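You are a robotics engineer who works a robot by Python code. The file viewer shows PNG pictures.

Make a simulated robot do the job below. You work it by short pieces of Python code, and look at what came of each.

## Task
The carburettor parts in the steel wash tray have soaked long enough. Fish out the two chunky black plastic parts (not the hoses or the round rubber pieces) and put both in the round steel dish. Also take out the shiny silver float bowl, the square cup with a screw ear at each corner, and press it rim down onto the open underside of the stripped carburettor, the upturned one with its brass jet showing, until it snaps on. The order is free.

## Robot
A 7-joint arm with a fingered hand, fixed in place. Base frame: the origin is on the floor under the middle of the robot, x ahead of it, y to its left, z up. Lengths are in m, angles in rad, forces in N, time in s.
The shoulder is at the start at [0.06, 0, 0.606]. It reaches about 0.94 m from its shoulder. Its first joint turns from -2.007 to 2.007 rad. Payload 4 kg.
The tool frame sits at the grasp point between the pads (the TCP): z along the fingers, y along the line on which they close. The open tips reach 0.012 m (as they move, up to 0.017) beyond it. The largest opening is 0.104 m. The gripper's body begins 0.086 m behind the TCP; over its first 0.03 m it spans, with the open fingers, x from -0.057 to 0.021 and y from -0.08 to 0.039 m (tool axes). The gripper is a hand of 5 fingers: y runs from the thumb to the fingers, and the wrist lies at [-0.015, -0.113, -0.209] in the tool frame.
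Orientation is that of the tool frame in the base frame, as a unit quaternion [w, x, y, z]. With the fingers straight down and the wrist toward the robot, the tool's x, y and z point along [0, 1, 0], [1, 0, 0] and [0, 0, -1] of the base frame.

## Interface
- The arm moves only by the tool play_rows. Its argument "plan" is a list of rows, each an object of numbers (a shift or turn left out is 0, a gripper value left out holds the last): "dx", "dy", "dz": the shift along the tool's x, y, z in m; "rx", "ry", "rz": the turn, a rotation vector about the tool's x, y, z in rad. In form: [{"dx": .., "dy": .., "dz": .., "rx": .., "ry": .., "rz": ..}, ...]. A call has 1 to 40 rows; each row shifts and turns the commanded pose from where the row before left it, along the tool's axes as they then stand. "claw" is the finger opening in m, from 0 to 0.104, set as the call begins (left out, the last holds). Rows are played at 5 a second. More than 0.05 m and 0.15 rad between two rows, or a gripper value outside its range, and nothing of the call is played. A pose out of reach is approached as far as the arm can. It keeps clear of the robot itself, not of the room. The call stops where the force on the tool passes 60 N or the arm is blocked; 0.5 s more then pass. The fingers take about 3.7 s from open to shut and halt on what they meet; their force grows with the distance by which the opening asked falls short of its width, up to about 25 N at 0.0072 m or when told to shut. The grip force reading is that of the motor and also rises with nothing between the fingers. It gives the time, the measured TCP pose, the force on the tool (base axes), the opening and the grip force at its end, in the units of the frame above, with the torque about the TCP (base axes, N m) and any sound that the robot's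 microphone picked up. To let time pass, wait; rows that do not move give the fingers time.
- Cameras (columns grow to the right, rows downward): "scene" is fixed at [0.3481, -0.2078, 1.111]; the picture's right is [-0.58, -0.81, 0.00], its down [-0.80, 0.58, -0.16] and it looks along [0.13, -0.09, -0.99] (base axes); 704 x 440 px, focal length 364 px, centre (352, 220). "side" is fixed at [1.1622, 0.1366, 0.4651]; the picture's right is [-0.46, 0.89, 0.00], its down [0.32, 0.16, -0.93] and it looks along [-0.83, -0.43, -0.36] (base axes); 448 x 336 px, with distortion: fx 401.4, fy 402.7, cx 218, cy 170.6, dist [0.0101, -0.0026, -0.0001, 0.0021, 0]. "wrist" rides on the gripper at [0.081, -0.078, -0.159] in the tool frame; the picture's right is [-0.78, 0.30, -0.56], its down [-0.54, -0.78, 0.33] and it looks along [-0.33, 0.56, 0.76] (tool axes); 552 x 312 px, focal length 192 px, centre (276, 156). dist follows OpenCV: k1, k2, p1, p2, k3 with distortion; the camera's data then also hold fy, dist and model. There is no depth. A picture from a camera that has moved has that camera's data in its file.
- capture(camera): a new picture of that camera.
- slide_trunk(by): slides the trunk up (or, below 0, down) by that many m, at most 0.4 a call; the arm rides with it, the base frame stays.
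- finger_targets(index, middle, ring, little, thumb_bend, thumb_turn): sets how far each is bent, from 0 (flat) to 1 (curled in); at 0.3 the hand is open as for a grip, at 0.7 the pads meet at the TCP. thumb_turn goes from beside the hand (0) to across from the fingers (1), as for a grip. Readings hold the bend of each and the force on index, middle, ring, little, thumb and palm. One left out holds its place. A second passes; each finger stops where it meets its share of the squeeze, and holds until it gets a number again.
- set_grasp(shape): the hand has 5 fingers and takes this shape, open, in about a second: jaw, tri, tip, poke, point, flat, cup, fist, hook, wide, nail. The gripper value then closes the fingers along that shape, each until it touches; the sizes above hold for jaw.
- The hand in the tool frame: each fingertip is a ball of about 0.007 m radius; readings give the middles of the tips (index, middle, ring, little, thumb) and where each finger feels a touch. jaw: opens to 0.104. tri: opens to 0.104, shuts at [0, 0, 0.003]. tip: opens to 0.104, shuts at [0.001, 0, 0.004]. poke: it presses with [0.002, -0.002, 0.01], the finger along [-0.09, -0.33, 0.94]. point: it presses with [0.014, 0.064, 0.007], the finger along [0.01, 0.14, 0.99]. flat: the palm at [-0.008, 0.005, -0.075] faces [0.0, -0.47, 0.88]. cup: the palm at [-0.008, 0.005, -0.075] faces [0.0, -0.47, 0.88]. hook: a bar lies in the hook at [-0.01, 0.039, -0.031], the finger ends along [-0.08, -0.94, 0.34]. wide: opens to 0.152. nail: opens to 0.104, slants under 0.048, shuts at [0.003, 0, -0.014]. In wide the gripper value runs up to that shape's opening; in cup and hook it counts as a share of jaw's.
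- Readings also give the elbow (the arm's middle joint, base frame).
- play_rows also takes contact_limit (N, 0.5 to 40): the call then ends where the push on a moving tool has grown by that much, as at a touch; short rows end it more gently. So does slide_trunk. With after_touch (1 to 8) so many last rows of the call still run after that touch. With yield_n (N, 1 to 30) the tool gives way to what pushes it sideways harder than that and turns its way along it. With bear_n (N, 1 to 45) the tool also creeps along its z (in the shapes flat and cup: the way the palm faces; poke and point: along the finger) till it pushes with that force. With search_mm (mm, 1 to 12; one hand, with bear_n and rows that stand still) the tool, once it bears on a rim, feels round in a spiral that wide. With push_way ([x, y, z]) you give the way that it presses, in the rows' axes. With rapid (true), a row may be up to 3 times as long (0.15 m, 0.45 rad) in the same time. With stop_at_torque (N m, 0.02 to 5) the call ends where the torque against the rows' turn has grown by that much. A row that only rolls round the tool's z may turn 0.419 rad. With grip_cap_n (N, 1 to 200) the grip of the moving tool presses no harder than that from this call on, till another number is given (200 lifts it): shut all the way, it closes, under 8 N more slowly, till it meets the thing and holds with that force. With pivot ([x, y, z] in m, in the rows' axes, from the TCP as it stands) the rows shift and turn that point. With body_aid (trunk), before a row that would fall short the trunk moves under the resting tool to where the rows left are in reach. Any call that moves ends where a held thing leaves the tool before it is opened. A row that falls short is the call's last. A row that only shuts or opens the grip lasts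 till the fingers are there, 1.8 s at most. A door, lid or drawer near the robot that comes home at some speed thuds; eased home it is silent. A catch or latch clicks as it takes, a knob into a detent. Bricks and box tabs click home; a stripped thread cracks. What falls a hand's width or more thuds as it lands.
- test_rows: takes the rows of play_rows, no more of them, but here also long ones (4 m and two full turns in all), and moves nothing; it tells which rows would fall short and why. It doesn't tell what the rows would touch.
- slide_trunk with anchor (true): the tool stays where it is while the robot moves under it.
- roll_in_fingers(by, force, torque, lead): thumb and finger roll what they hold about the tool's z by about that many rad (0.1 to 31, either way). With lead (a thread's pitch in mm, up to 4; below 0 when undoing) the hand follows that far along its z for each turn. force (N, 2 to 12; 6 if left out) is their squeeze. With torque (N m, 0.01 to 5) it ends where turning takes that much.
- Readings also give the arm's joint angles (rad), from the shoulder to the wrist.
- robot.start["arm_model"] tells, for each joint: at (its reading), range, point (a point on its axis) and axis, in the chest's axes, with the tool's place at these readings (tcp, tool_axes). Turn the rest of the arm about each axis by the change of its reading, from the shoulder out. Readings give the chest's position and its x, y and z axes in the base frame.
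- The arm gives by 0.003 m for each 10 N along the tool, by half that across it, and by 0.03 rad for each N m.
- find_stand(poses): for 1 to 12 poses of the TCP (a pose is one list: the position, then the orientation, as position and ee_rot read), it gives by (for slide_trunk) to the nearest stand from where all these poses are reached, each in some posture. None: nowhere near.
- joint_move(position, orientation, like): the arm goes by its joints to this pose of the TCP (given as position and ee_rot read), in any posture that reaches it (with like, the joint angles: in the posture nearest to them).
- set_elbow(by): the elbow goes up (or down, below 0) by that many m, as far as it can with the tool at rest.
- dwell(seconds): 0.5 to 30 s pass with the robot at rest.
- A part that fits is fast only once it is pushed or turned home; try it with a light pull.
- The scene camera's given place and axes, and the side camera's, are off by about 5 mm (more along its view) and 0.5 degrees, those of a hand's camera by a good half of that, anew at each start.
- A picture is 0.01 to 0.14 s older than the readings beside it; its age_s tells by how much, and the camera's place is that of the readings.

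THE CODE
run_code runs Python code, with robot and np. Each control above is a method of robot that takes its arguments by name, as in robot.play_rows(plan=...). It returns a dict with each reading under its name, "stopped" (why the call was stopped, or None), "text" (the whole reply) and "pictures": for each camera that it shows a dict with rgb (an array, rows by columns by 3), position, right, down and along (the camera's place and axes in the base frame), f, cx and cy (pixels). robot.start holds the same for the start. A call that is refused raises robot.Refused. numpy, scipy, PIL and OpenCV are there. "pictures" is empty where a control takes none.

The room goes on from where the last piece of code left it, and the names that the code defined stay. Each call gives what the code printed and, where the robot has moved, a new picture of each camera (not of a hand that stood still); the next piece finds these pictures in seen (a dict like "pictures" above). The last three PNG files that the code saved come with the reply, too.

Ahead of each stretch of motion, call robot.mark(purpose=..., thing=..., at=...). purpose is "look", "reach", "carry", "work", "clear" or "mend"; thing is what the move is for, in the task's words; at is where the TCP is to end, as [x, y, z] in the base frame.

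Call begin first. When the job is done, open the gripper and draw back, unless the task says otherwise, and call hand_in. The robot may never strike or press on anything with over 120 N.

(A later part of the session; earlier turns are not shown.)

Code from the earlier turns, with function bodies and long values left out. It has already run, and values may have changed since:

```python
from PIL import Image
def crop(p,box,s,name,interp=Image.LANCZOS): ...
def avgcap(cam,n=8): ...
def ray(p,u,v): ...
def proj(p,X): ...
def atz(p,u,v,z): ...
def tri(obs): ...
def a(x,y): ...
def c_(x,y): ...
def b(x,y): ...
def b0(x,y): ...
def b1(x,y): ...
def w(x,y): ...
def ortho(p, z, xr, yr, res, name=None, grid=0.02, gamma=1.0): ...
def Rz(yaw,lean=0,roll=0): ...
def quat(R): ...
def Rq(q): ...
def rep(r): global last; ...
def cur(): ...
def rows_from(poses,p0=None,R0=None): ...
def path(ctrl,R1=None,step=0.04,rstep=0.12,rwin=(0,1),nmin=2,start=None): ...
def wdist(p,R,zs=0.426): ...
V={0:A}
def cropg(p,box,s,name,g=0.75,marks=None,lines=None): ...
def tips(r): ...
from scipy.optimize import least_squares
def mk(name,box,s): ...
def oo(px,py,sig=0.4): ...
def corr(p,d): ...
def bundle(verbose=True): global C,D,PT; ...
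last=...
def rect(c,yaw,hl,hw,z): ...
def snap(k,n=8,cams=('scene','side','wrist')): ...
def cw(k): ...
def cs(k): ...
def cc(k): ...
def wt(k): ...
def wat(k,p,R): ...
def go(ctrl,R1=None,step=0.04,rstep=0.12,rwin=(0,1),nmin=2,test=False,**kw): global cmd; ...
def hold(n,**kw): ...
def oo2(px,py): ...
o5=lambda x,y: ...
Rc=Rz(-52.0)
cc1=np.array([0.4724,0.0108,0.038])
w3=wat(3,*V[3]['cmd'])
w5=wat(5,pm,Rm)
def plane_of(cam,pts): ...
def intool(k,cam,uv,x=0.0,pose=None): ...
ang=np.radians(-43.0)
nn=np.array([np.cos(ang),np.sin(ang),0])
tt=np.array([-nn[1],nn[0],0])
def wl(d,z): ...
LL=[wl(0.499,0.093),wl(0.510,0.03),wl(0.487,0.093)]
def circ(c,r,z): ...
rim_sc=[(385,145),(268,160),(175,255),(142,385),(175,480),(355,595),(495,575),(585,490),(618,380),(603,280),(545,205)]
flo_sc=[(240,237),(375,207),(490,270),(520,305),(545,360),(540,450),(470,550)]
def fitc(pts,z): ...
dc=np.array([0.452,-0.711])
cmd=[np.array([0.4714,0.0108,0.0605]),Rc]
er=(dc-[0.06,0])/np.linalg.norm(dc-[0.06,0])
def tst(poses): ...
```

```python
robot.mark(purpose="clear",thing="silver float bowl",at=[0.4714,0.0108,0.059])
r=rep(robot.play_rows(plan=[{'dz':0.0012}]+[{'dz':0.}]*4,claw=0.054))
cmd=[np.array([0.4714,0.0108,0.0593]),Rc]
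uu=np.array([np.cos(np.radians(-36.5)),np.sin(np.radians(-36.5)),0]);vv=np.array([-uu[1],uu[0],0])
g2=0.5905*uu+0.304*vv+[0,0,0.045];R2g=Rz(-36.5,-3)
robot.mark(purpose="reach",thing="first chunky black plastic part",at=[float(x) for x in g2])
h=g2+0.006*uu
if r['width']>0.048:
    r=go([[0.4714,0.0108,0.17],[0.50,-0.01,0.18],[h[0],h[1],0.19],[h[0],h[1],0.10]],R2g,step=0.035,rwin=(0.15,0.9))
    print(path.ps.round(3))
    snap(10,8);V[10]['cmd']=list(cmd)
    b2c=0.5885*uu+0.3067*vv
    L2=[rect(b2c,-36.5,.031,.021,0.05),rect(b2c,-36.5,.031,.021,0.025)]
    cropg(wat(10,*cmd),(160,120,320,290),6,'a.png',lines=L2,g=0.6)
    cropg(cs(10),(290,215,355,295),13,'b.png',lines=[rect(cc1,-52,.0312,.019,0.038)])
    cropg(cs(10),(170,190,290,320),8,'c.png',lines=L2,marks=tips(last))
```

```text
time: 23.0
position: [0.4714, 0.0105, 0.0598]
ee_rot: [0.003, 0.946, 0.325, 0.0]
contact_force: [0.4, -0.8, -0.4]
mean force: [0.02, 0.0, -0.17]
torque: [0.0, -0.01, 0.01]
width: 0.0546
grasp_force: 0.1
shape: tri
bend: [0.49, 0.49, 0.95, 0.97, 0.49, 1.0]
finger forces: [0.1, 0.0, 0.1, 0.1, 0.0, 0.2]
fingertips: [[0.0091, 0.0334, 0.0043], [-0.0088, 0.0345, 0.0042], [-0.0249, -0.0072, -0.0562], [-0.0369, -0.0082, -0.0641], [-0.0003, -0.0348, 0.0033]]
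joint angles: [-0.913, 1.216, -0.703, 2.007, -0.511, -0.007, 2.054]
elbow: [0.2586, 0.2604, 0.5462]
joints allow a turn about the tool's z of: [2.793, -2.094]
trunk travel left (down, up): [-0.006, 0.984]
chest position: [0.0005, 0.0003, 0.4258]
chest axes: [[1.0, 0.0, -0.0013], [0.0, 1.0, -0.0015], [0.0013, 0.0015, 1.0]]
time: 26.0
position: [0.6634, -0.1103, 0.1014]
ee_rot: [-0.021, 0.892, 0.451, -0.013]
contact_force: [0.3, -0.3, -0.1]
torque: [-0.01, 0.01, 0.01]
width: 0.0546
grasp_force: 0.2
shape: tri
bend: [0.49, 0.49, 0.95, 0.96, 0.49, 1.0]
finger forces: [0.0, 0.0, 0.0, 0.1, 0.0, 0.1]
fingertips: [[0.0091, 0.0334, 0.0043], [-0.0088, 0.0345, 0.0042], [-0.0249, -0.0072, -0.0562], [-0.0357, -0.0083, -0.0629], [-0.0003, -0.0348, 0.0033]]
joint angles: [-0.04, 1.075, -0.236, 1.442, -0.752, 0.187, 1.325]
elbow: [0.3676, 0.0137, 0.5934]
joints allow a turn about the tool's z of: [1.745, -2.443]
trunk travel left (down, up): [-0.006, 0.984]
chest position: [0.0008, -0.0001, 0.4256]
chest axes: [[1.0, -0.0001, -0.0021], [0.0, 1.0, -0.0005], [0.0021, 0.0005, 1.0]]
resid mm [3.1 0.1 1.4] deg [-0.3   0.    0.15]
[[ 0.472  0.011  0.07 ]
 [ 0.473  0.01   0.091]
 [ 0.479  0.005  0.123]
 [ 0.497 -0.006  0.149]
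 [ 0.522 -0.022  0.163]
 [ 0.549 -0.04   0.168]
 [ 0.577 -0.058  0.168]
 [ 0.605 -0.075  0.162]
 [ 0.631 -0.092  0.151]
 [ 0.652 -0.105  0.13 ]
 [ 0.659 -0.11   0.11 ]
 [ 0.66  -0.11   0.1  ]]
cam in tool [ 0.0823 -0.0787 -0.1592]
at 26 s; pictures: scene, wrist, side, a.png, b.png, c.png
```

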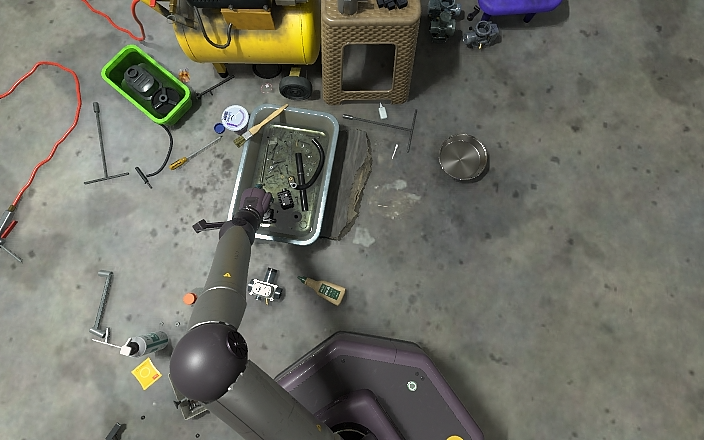

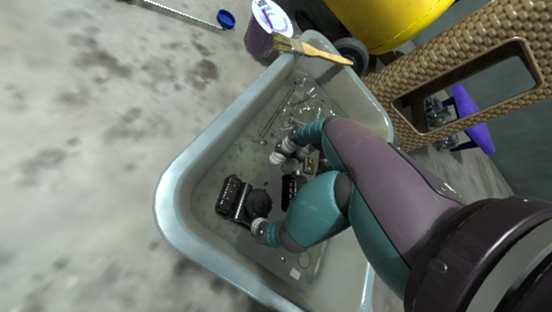

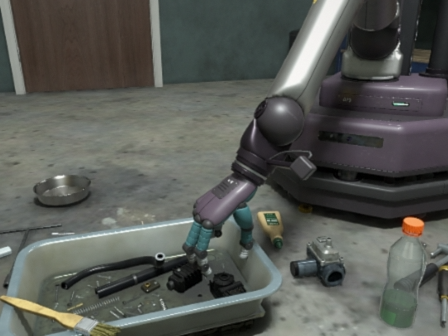

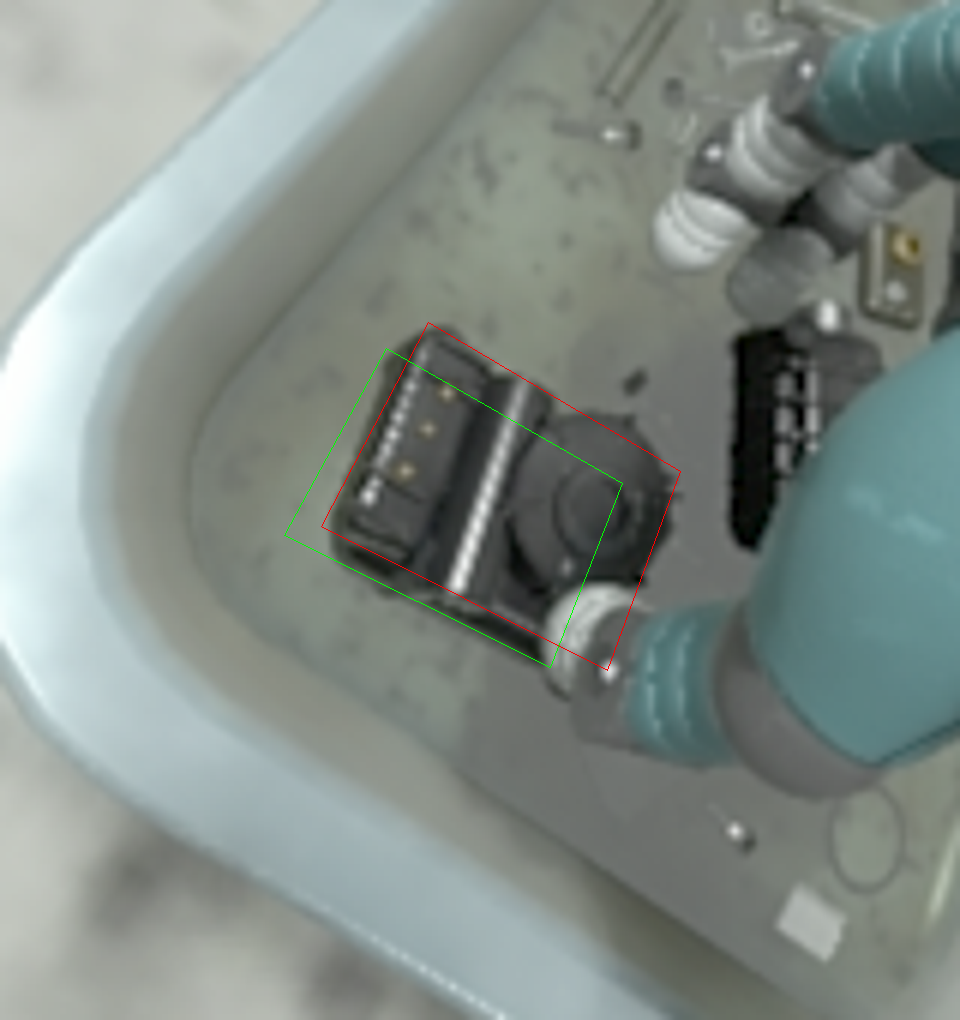

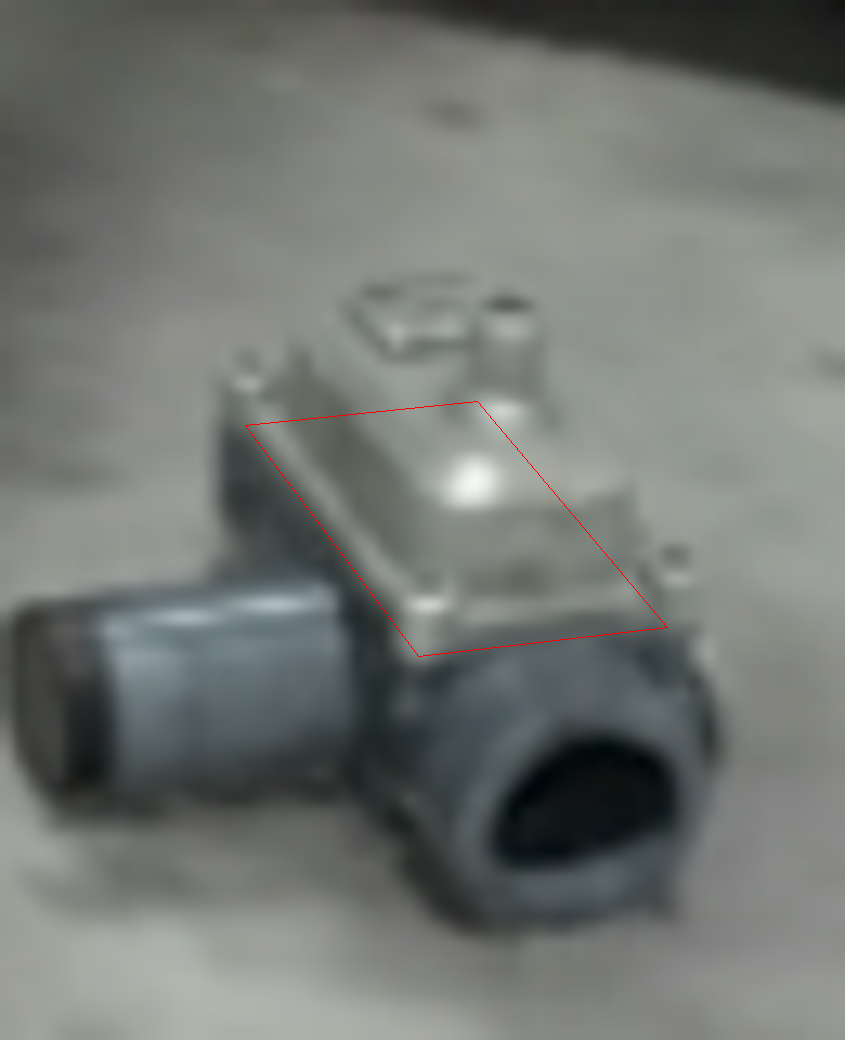

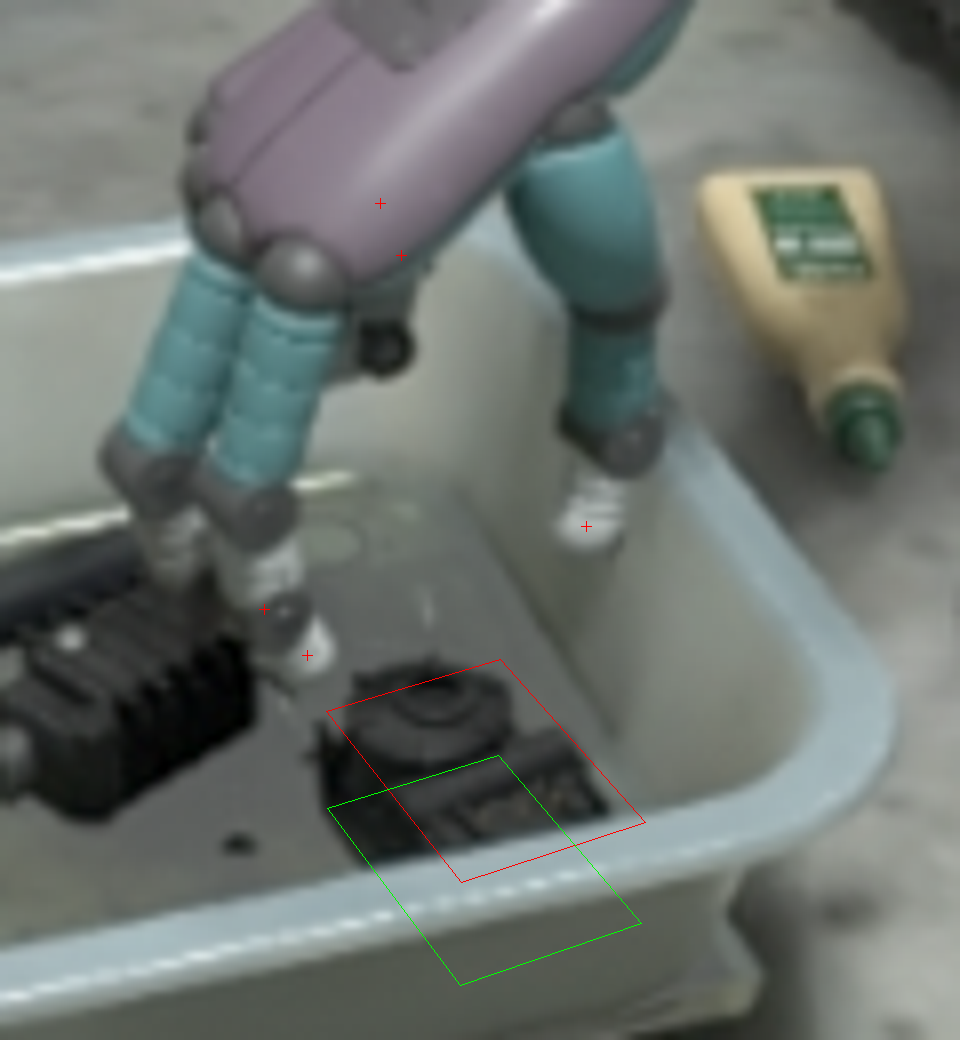

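```python
g2=0.5898*uu+0.301*vv+[0,0,0.044]
r=go([g2+0.001*uu+[0,0,0.03],g2],step=0.012,contact_limit=4)
if not r['stopped']:
    r=hold(6,claw=0.028)
snap(11,6);V[11]['cmd']=list(cmd)
cropg(wat(11,*cmd),(180,120,330,280),6,'a.png',lines=L2,g=0.6)
cropg(cs(11),(170,200,290,330),8,'c.png',marks=tips(last))
```

```text
time: 28.7
position: [0.6543, -0.1097, 0.0457]
ee_rot: [-0.021, 0.893, 0.45, -0.013]
contact_force: [-0.7, -0.6, -0.1]
torque: [-0.02, -0.02, 0.01]
width: 0.0546
grasp_force: 0.1
shape: tri
bend: [0.49, 0.49, 0.95, 0.96, 0.49, 1.0]
finger forces: [0.0, 0.0, 0.1, 0.0, 0.0, 0.1]
fingertips: [[0.0091, 0.0334, 0.0043], [-0.0088, 0.0345, 0.0042], [-0.0249, -0.0072, -0.0562], [-0.0357, -0.0083, -0.0629], [-0.0003, -0.0348, 0.0033]]
joint angles: [-0.12, 1.218, -0.351, 1.415, -0.71, 0.077, 1.407]
elbow: [0.3861, 0.038, 0.5469]
joints allow a turn about the tool's z of: [1.745, -2.269]
trunk travel left (down, up): [-0.006, 0.984]
chest position: [0.0008, -0.0001, 0.4256]
chest axes: [[1.0, 0.0, -0.0021], [0.0, 1.0, -0.0006], [0.0021, 0.0006, 1.0]]
resid mm [ 1.1 -0.8  1.7] deg [-0.31  0.   -0.  ]
time: 30.5
position: [0.6544, -0.1096, 0.0456]
ee_rot: [-0.019, 0.892, 0.451, -0.012]
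contact_force: [0.1, 0.2, -0.4]
mean force: [0.17, 0.22, 0.19]
torque: [-0.01, 0.01, 0.01]
width: 0.0374
grasp_force: 25.1
shape: tri
bend: [0.54, 0.55, 1.0, 1.0, 0.55, 1.0]
finger forces: [12.1, 11.5, 0.0, 0.0, 23.5, 0.0]
fingertips: [[0.0099, 0.0284, 0.0045], [-0.0081, 0.0276, 0.0027], [-0.0247, -0.006, -0.0656], [-0.0355, -0.006, -0.0702], [-0.0004, -0.0264, 0.0034]]
touch: [[0.0094, 0.0231, 0.004], [-0.0071, 0.023, 0.0036], -, -, [-0.0003, -0.0231, 0.0032]]
joint angles: [-0.122, 1.218, -0.353, 1.415, -0.71, 0.077, 1.407]
elbow: [0.3855, 0.0399, 0.5431]
joints allow a turn about the tool's z of: [1.745, -2.269]
trunk travel left (down, up): [-0.006, 0.984]
chest position: [0.0008, -0.0001, 0.4256]
chest axes: [[1.0, 0.0, -0.0021], [0.0, 1.0, -0.0005], [0.0021, 0.0005, 1.0]]
cam in tool [ 0.083  -0.0787 -0.1586]
at 31 s; pictures: scene, wrist, side, a.png, c.png
```

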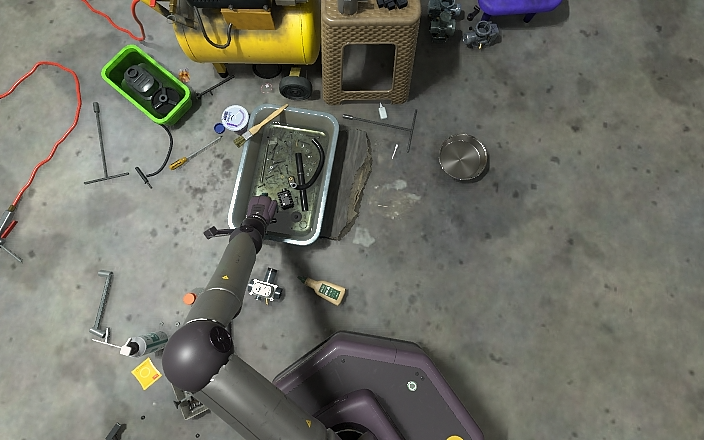

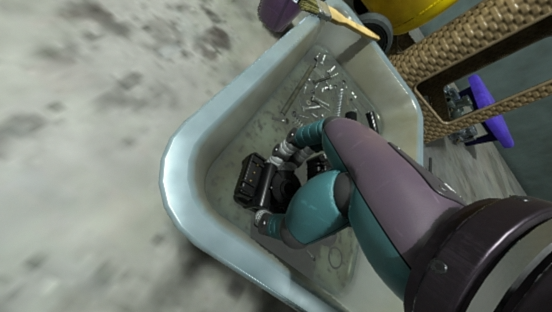

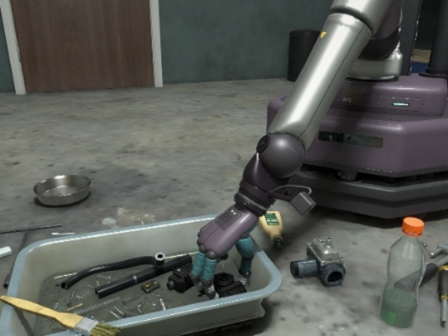

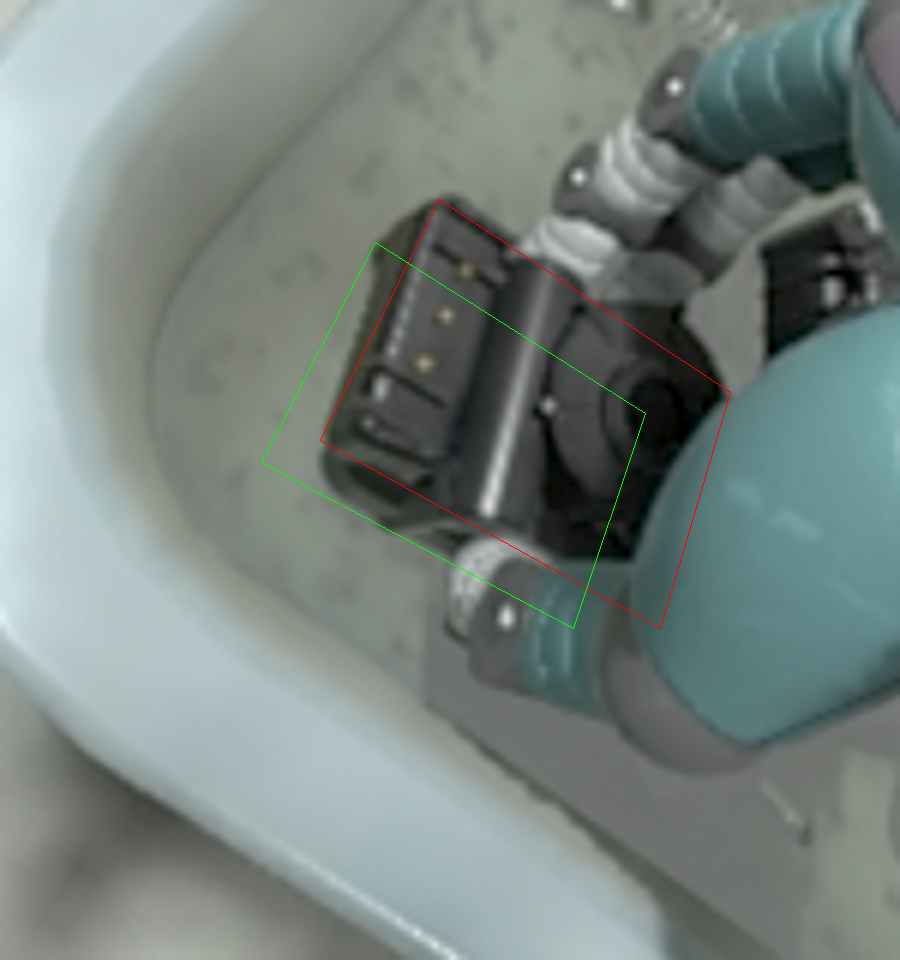

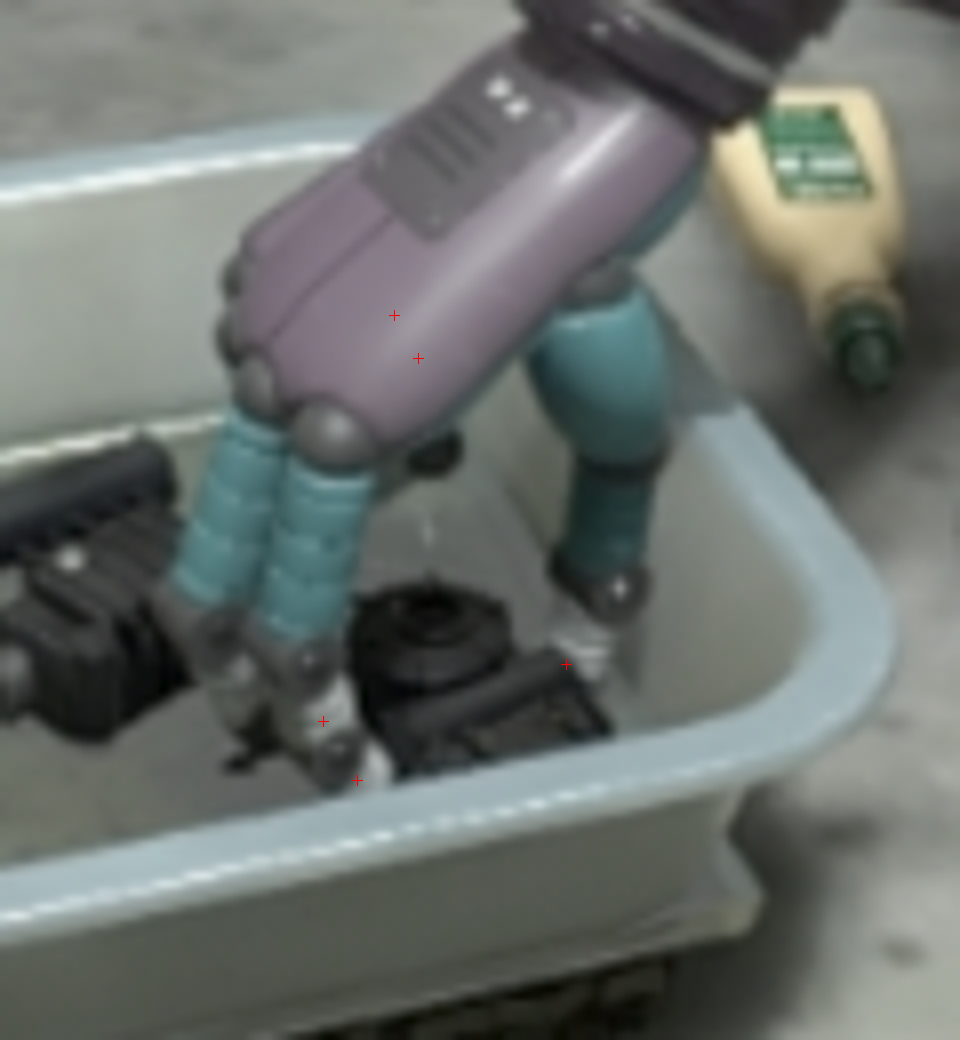

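```python
dc=np.array([0.4525,-0.712])
Rd=Rz(-65,9);ey=np.array([np.cos(np.radians(-65)),np.sin(np.radians(-65))]);ex=np.array([-ey[1],ey[0]])
d2=np.r_[dc-0.023*ex-0.006*ey,0.032];print(d2,wdist(d2,Rd))
ctrl=[g2+0.004*uu+[0,0,0.13],g2+[0,-0.02,0.15],[d2[0]+0.02,d2[1]+0.02,0.20],[d2[0],d2[1],0.09]]
rows=path(ctrl,Rd,0.048,0.12,(0.12,0.9),start=tuple(cmd));print(path.ps.round(3))
t=robot.test_rows(plan=rows)['text'];print(t)
if t.startswith('every row'):
    robot.mark(purpose="carry",thing="first chunky black plastic part",at=[float(x) for x in d2])
    r=go(ctrl,Rd,step=0.048,rwin=(0.12,0.9))
    snap(12,8);V[12]['cmd']=list(cmd)
    LD=[circ(dc,0.074,0.04),circ(dc,0.062,0.007)]
    cropg(wat(12,*cmd),(150,110,350,300),5,'a.png',lines=LD,g=0.7)
    cropg(cs(12),(20,120,120,220),9,'b.png',lines=LD,marks=tips(last))
```

```text
[ 0.42911921 -0.71628237  0.032     ] 0.692209123988572
[[ 0.653 -0.109  0.056]
 [ 0.654 -0.111  0.078]
 [ 0.652 -0.119  0.109]
 [ 0.643 -0.147  0.14 ]
 [ 0.629 -0.189  0.158]
 [ 0.614 -0.233  0.168]
 [ 0.598 -0.278  0.173]
 [ 0.581 -0.322  0.176]
 [ 0.565 -0.367  0.176]
 [ 0.549 -0.412  0.175]
 [ 0.532 -0.457  0.173]
 [ 0.516 -0.502  0.169]
 [ 0.499 -0.546  0.163]
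 [ 0.482 -0.591  0.155]
 [ 0.465 -0.634  0.145]
 [ 0.45  -0.671  0.131]
 [ 0.439 -0.698  0.116]
 [ 0.432 -0.712  0.101]
 [ 0.429 -0.716  0.09 ]]
every row is in reach
fingertips at the last pose, as now bent (base frame): [[0.452, -0.738, 0.094], [0.436, -0.745, 0.095], [0.402, -0.712, 0.156], [0.391, -0.716, 0.161], [0.42, -0.692, 0.086]]
time: 35.1
position: [0.4312, -0.7168, 0.0927]
ee_rot: [0.079, 0.973, 0.217, 0.016]
contact_force: [-0.1, -0.8, -1.0]
torque: [0.0, 0.02, -0.03]
width: 0.0364
grasp_force: 24.6
shape: tri
bend: [0.54, 0.54, 1.0, 1.0, 0.55, 1.0]
finger forces: [12.4, 12.1, 0.0, 0.0, 24.7, 0.0]
fingertips: [[0.0099, 0.0284, 0.0045], [-0.008, 0.0279, 0.0041], [-0.0248, -0.0039, -0.0663], [-0.036, -0.0054, -0.0693], [-0.0004, -0.0264, 0.0034]]
touch: [[0.0094, 0.0232, 0.0038], [-0.0079, 0.0234, 0.0037], -, -, [-0.0006, -0.0227, 0.0034]]
joint angles: [1.213, 1.548, 0.414, 0.524, -0.796, 0.332, 0.414]
elbow: [0.1801, -0.3281, 0.436]
joints allow a turn about the tool's z of: [0.698, 0.0]
trunk travel left (down, up): [-0.006, 0.984]
chest position: [0.0005, -0.0005, 0.4265]
chest axes: [[1.0, -0.0001, -0.001], [0.0001, 1.0, 0.0018], [0.001, -0.0018, 1.0]]
resid mm [ 2.1 -0.5  2.7] deg [-0.3   0.06  0.13]
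cam in tool [ 0.0825 -0.0797 -0.1582]
at 35 s; pictures: scene, wrist, side, a.png, b.png
```

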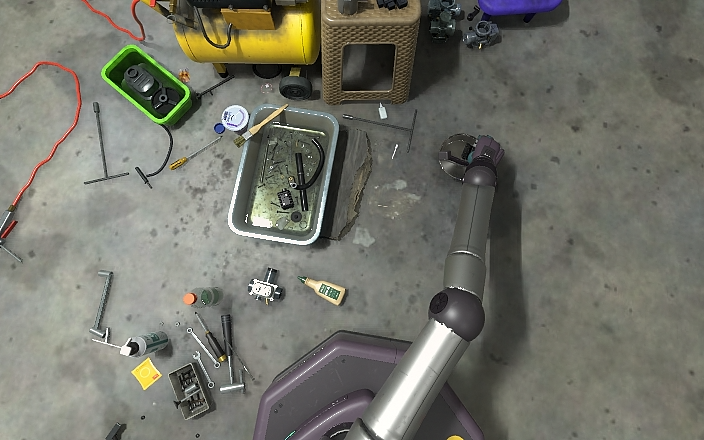

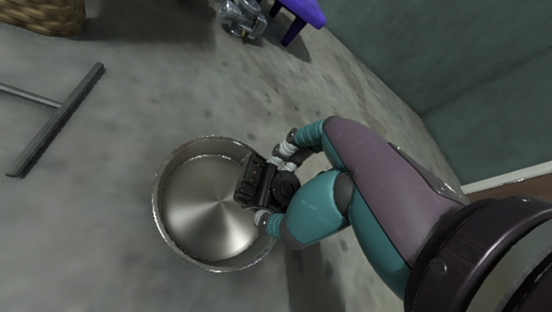

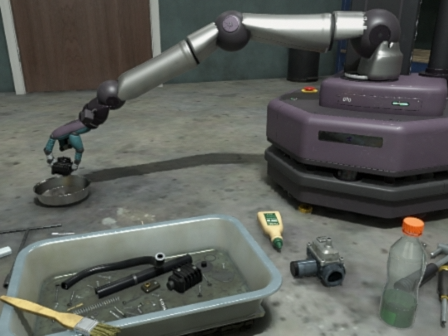

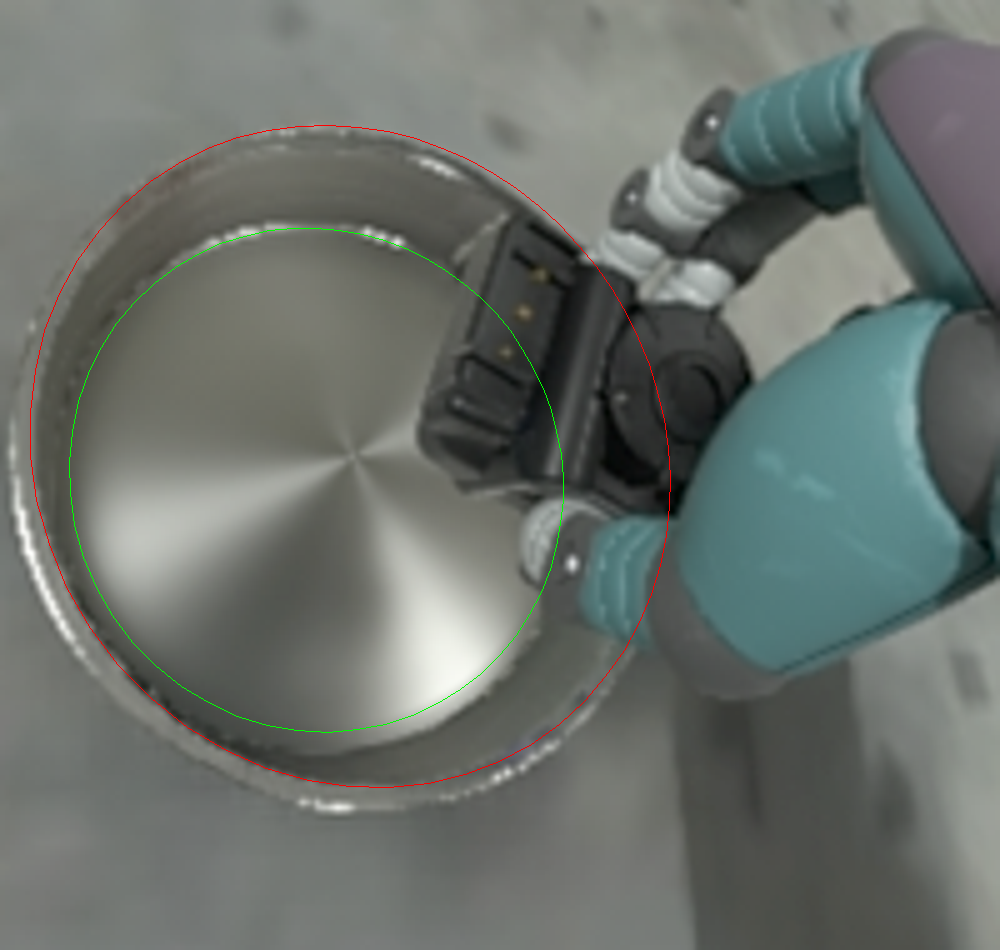

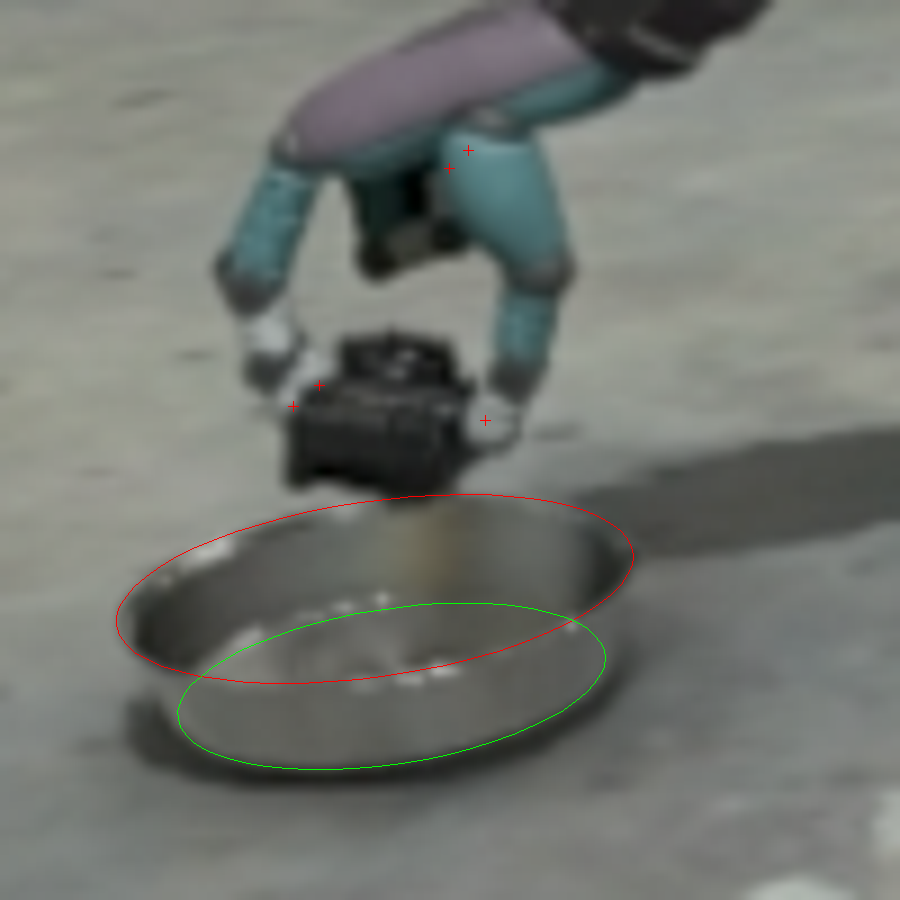

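```python
w12=wat(12,*cmd);dcc=atz(w12,150+353/5,110+458/5,0.005)[:2];print(dcc)
d2=np.r_[dcc-0.024*ex-0.002*ey,0.024];Rd=Rz(-65,10);print(d2,wdist(d2,Rd))
r=go([[d2[0],d2[1],0.06],d2],Rd,step=0.012,contact_limit=2.5)
snap(13,6);V[13]['cmd']=list(cmd)
cropg(wat(13,*cmd),(130,80,350,290),4,'a.png',g=0.7)
cropg(cs(13),(20,120,120,220),9,'b.png',marks=tips(last))
```

```text
[ 0.45126626 -0.71173187]
[ 0.42866963 -0.7200621   0.024     ] 0.6953291161530382
time: 38.1
position: [0.4307, -0.7208, 0.0397]
ee_rot: [0.086, 0.972, 0.217, 0.017]
contact_force: [0.9, 0.8, -0.3]
torque: [0.02, 0.0, 0.0]
width: 0.0366
grasp_force: 25.0
shape: tri
bend: [0.54, 0.54, 1.0, 1.0, 0.55, 1.0]
finger forces: [12.2, 12.0, 0.0, 0.1, 24.2, 0.0]
fingertips: [[0.008, 0.0278, 0.0039], [-0.0083, 0.0263, 0.0044], [-0.0248, -0.0039, -0.0663], [-0.036, -0.0054, -0.0693], [0.0015, -0.0272, 0.0028]]
touch: [[0.0087, 0.0242, 0.0044], [-0.0071, 0.0219, 0.0041], -, -, [0.0012, -0.0225, 0.0033]]
joint angles: [1.189, 1.714, 0.457, 0.337, -0.764, 0.318, 0.318]
elbow: [0.188, -0.3211, 0.3779]
joints allow a turn about the tool's z of: [0.524, 0.0]
trunk travel left (down, up): [-0.007, 0.983]
chest position: [0.0005, -0.0005, 0.4264]
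chest axes: [[1.0, 0.0, -0.001], [0.0, 1.0, 0.0017], [0.001, -0.0017, 1.0]]
stopped in row 7: the force on the tool changed by as much as was asked; the commanded pose now lies on the row's line, as far along as the tool got
STOPPED stopped in row 7: the force on the tool changed by as much as was asked; the commanded pose now lies on the row's line, as far along as the tool got
resid mm [0. 0. 0.] deg [0. 0. 0.]
cam in tool [ 0.0818 -0.0798 -0.1589]
at 38 s; pictures: scene, wrist, side, a.png, b.png
```

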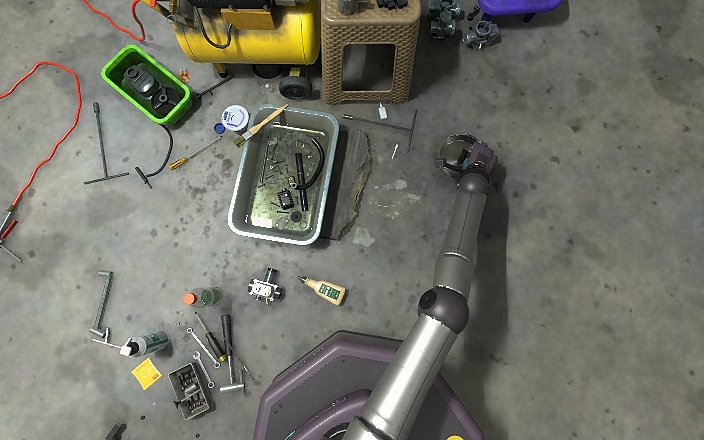

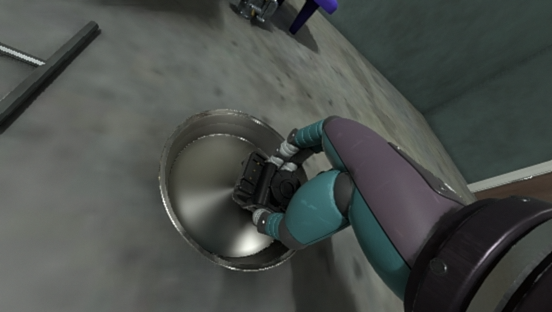

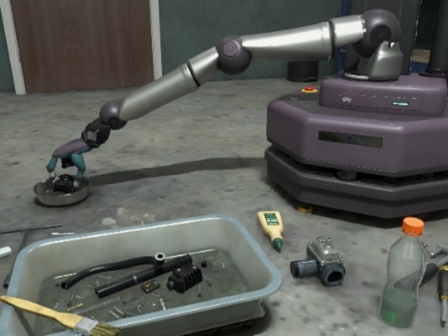

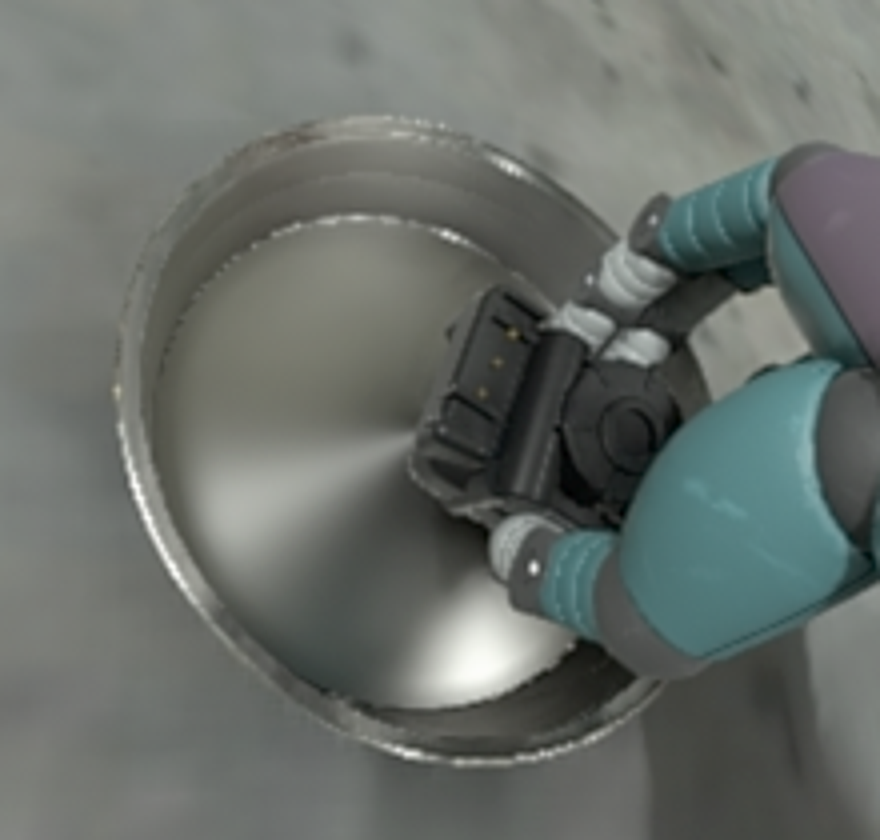

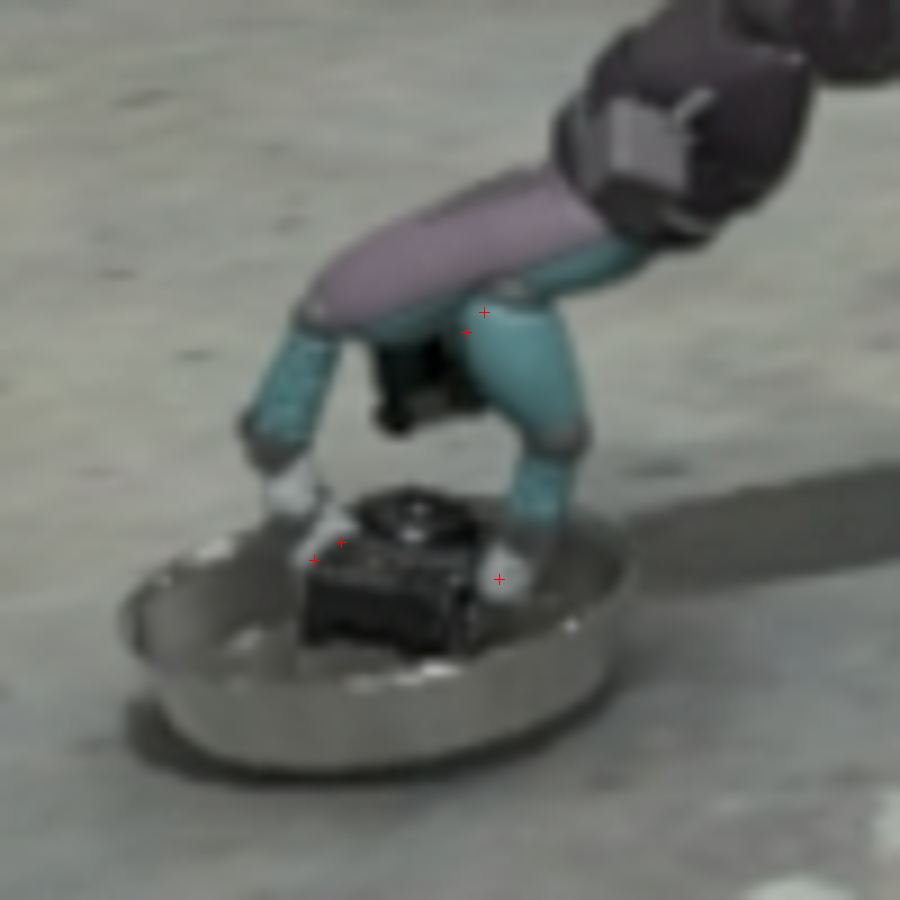

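```python
p=cmd[0].copy();cmd[1]=Rd
q=p+np.r_[0.0045*ex,0]
r=go([q,q-[0,0,0.004],q-[0,0,0.016]],Rd,step=0.005,contact_limit=3)
snap(14,6);V[14]['cmd']=list(cmd)
cropg(wat(14,*cmd),(130,80,350,290),4,'a.png',g=0.7,lines=LD)
cropg(cs(14),(20,120,120,220),9,'b.png',marks=tips(last),lines=LD[:1])
```

```text
time: 39.4
position: [0.4337, -0.7192, 0.038]
ee_rot: [0.086, 0.972, 0.217, 0.017]
contact_force: [-0.3, 0.3, -1.3]
torque: [0.01, 0.01, 0.04]
width: 0.0369
grasp_force: 25.2
shape: tri
bend: [0.54, 0.54, 1.0, 1.0, 0.55, 1.0]
finger forces: [12.1, 12.7, 0.0, 0.0, 24.6, 0.1]
fingertips: [[0.008, 0.0278, 0.0039], [-0.0083, 0.0263, 0.0044], [-0.0248, -0.0039, -0.0663], [-0.036, -0.0054, -0.0693], [0.0006, -0.0269, 0.0021]]
touch: [[0.0074, 0.0243, 0.0037], [-0.0093, 0.023, 0.0038], -, -, [-0.0004, -0.023, 0.002]]
joint angles: [1.182, 1.716, 0.454, 0.332, -0.761, 0.319, 0.321]
elbow: [0.1917, -0.3202, 0.3762]
joints allow a turn about the tool's z of: [0.349, 0.0]
trunk travel left (down, up): [-0.007, 0.983]
chest position: [0.0005, -0.0005, 0.4264]
chest axes: [[1.0, 0.0, -0.001], [0.0, 1.0, 0.0017], [0.001, -0.0017, 1.0]]
stopped in row 4: the force on the tool changed by as much as was asked; the commanded pose now lies on the row's line, as far along as the tool got
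STOPPED stopped in row 4: the force on the tool changed by as much as was asked; the commanded pose now lies on the row's line, as far along as the tool got
resid mm [0. 0. 0.] deg [0. 0. 0.]
cam in tool [ 0.0804 -0.0794 -0.1609]
at 39 s; pictures: scene, wrist, side, a.png, b.png
```

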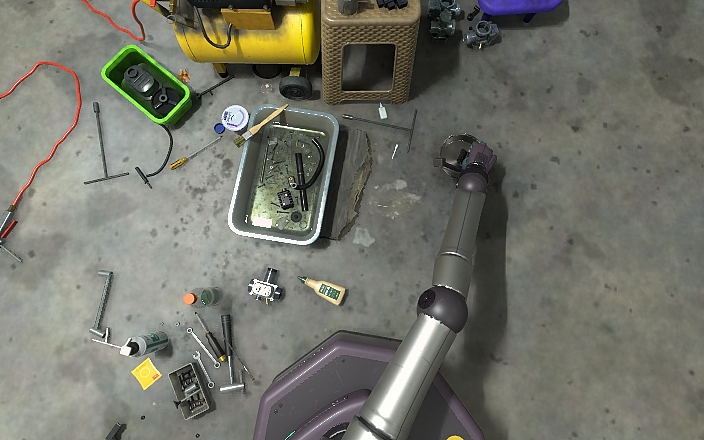

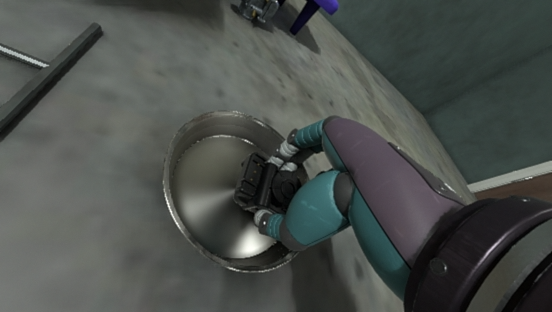

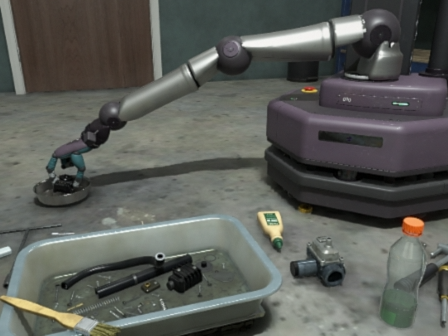

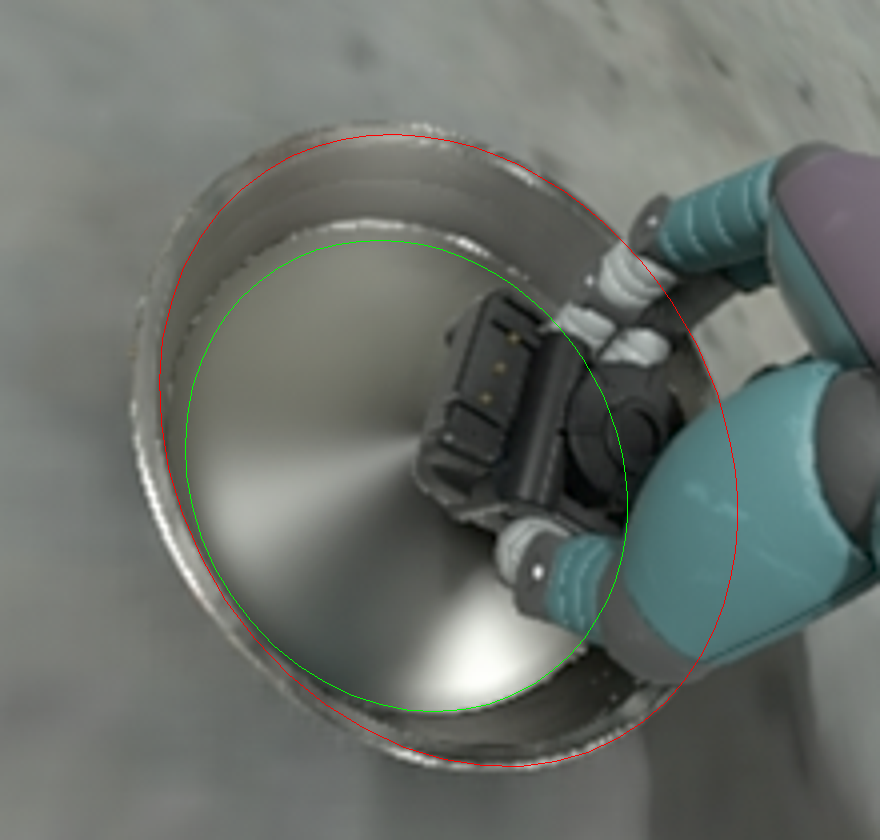

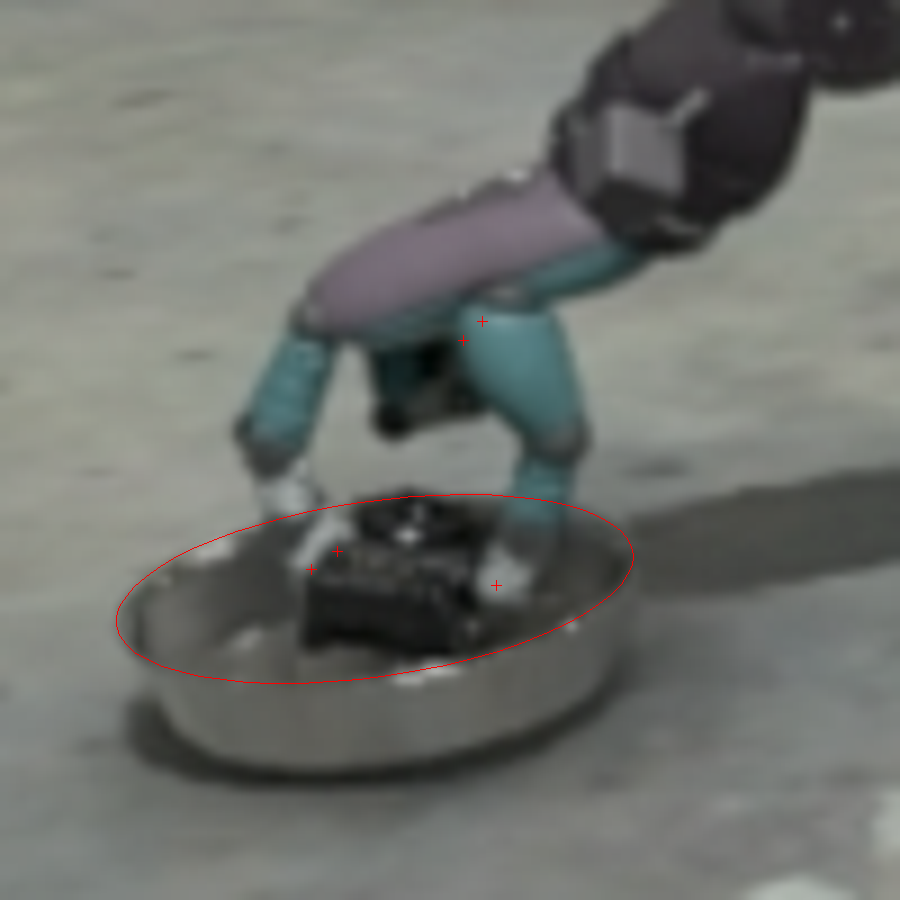

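```python
robot.mark(purpose="clear",thing="first chunky black plastic part",at=[float(x) for x in cmd[0]])
r=hold(3,claw=0.056)
snap(15,6);V[15]['cmd']=list(cmd)
cropg(wat(15,*cmd),(130,80,350,290),4,'a.png',g=0.7)
ortho(cc(15),0.045,(0.58,0.73),(-0.28,-0.12),0.00018,'b.png',gamma=0.6,grid=0.01)
b1c=np.array([0.6545,-0.189,0]);u1=np.array([np.cos(np.radians(-18)),np.sin(np.radians(-18)),0]);v1=np.array([-u1[1],u1[0],0])
print('nub',tri([(C['sd'],155+16.0,250+34.8),(C['w1'],150+709/9,180+432/9)]))
L1=[rect(b1c,-18,.017,.026,0.05),rect(b1c,-18,.017,.026,0.025)]
ims=[cropg(cs(15),(160,255,215,300),10,None,lines=L1,g=0.55),cropg(C['w1'],(195,218,250,263),10,None,lines=L1,g=0.55),cropg(w5,(255,50,310,95),10,None,lines=L1,g=0.55),cropg(C['w0'],(195,45,250,90),10,None,lines=L1,g=0.55)]
M=Image.new('RGB',(1100,900))
for i,im in enumerate(ims): M.paste(im,(i%2*550,i//2*450))
M.save('c.png')
```

```text
time: 41.0
position: [0.4326, -0.7181, 0.04]
ee_rot: [0.086, 0.972, 0.217, 0.017]
contact_force: [0.2, 0.4, 0.0]
mean force: [0.07, 0.04, 0.21]
torque: [-0.02, 0.01, 0.02]
width: 0.0559
grasp_force: 0.0
shape: tri
bend: [0.48, 0.48, 0.95, 0.96, 0.5, 1.0]
finger forces: [0.0, 0.0, 0.1, 0.1, 0.1, 0.0]
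fingertips: [[0.009, 0.0351, 0.0037], [-0.0093, 0.0364, 0.0049], [-0.025, -0.0073, -0.0558], [-0.035, -0.0088, -0.0618], [-0.0003, -0.0364, 0.0031]]
joint angles: [1.18, 1.714, 0.447, 0.337, -0.763, 0.316, 0.33]
elbow: [0.1916, -0.321, 0.3774]
joints allow a turn about the tool's z of: [0.349, 0.0]
trunk travel left (down, up): [-0.007, 0.983]
chest position: [0.0005, -0.0005, 0.4265]
chest axes: [[1.0, 0.0, -0.001], [0.0, 1.0, 0.0017], [0.001, -0.0017, 1.0]]
cam in tool [ 0.0822 -0.0794 -0.1583]
nub (array([ 0.6896, -0.2006,  0.0419]), [array([-0.8, -0.3]), array([-0.7,  0.1])])
at 41 s; pictures: scene, wrist, side, a.png, b.png, c.png
```

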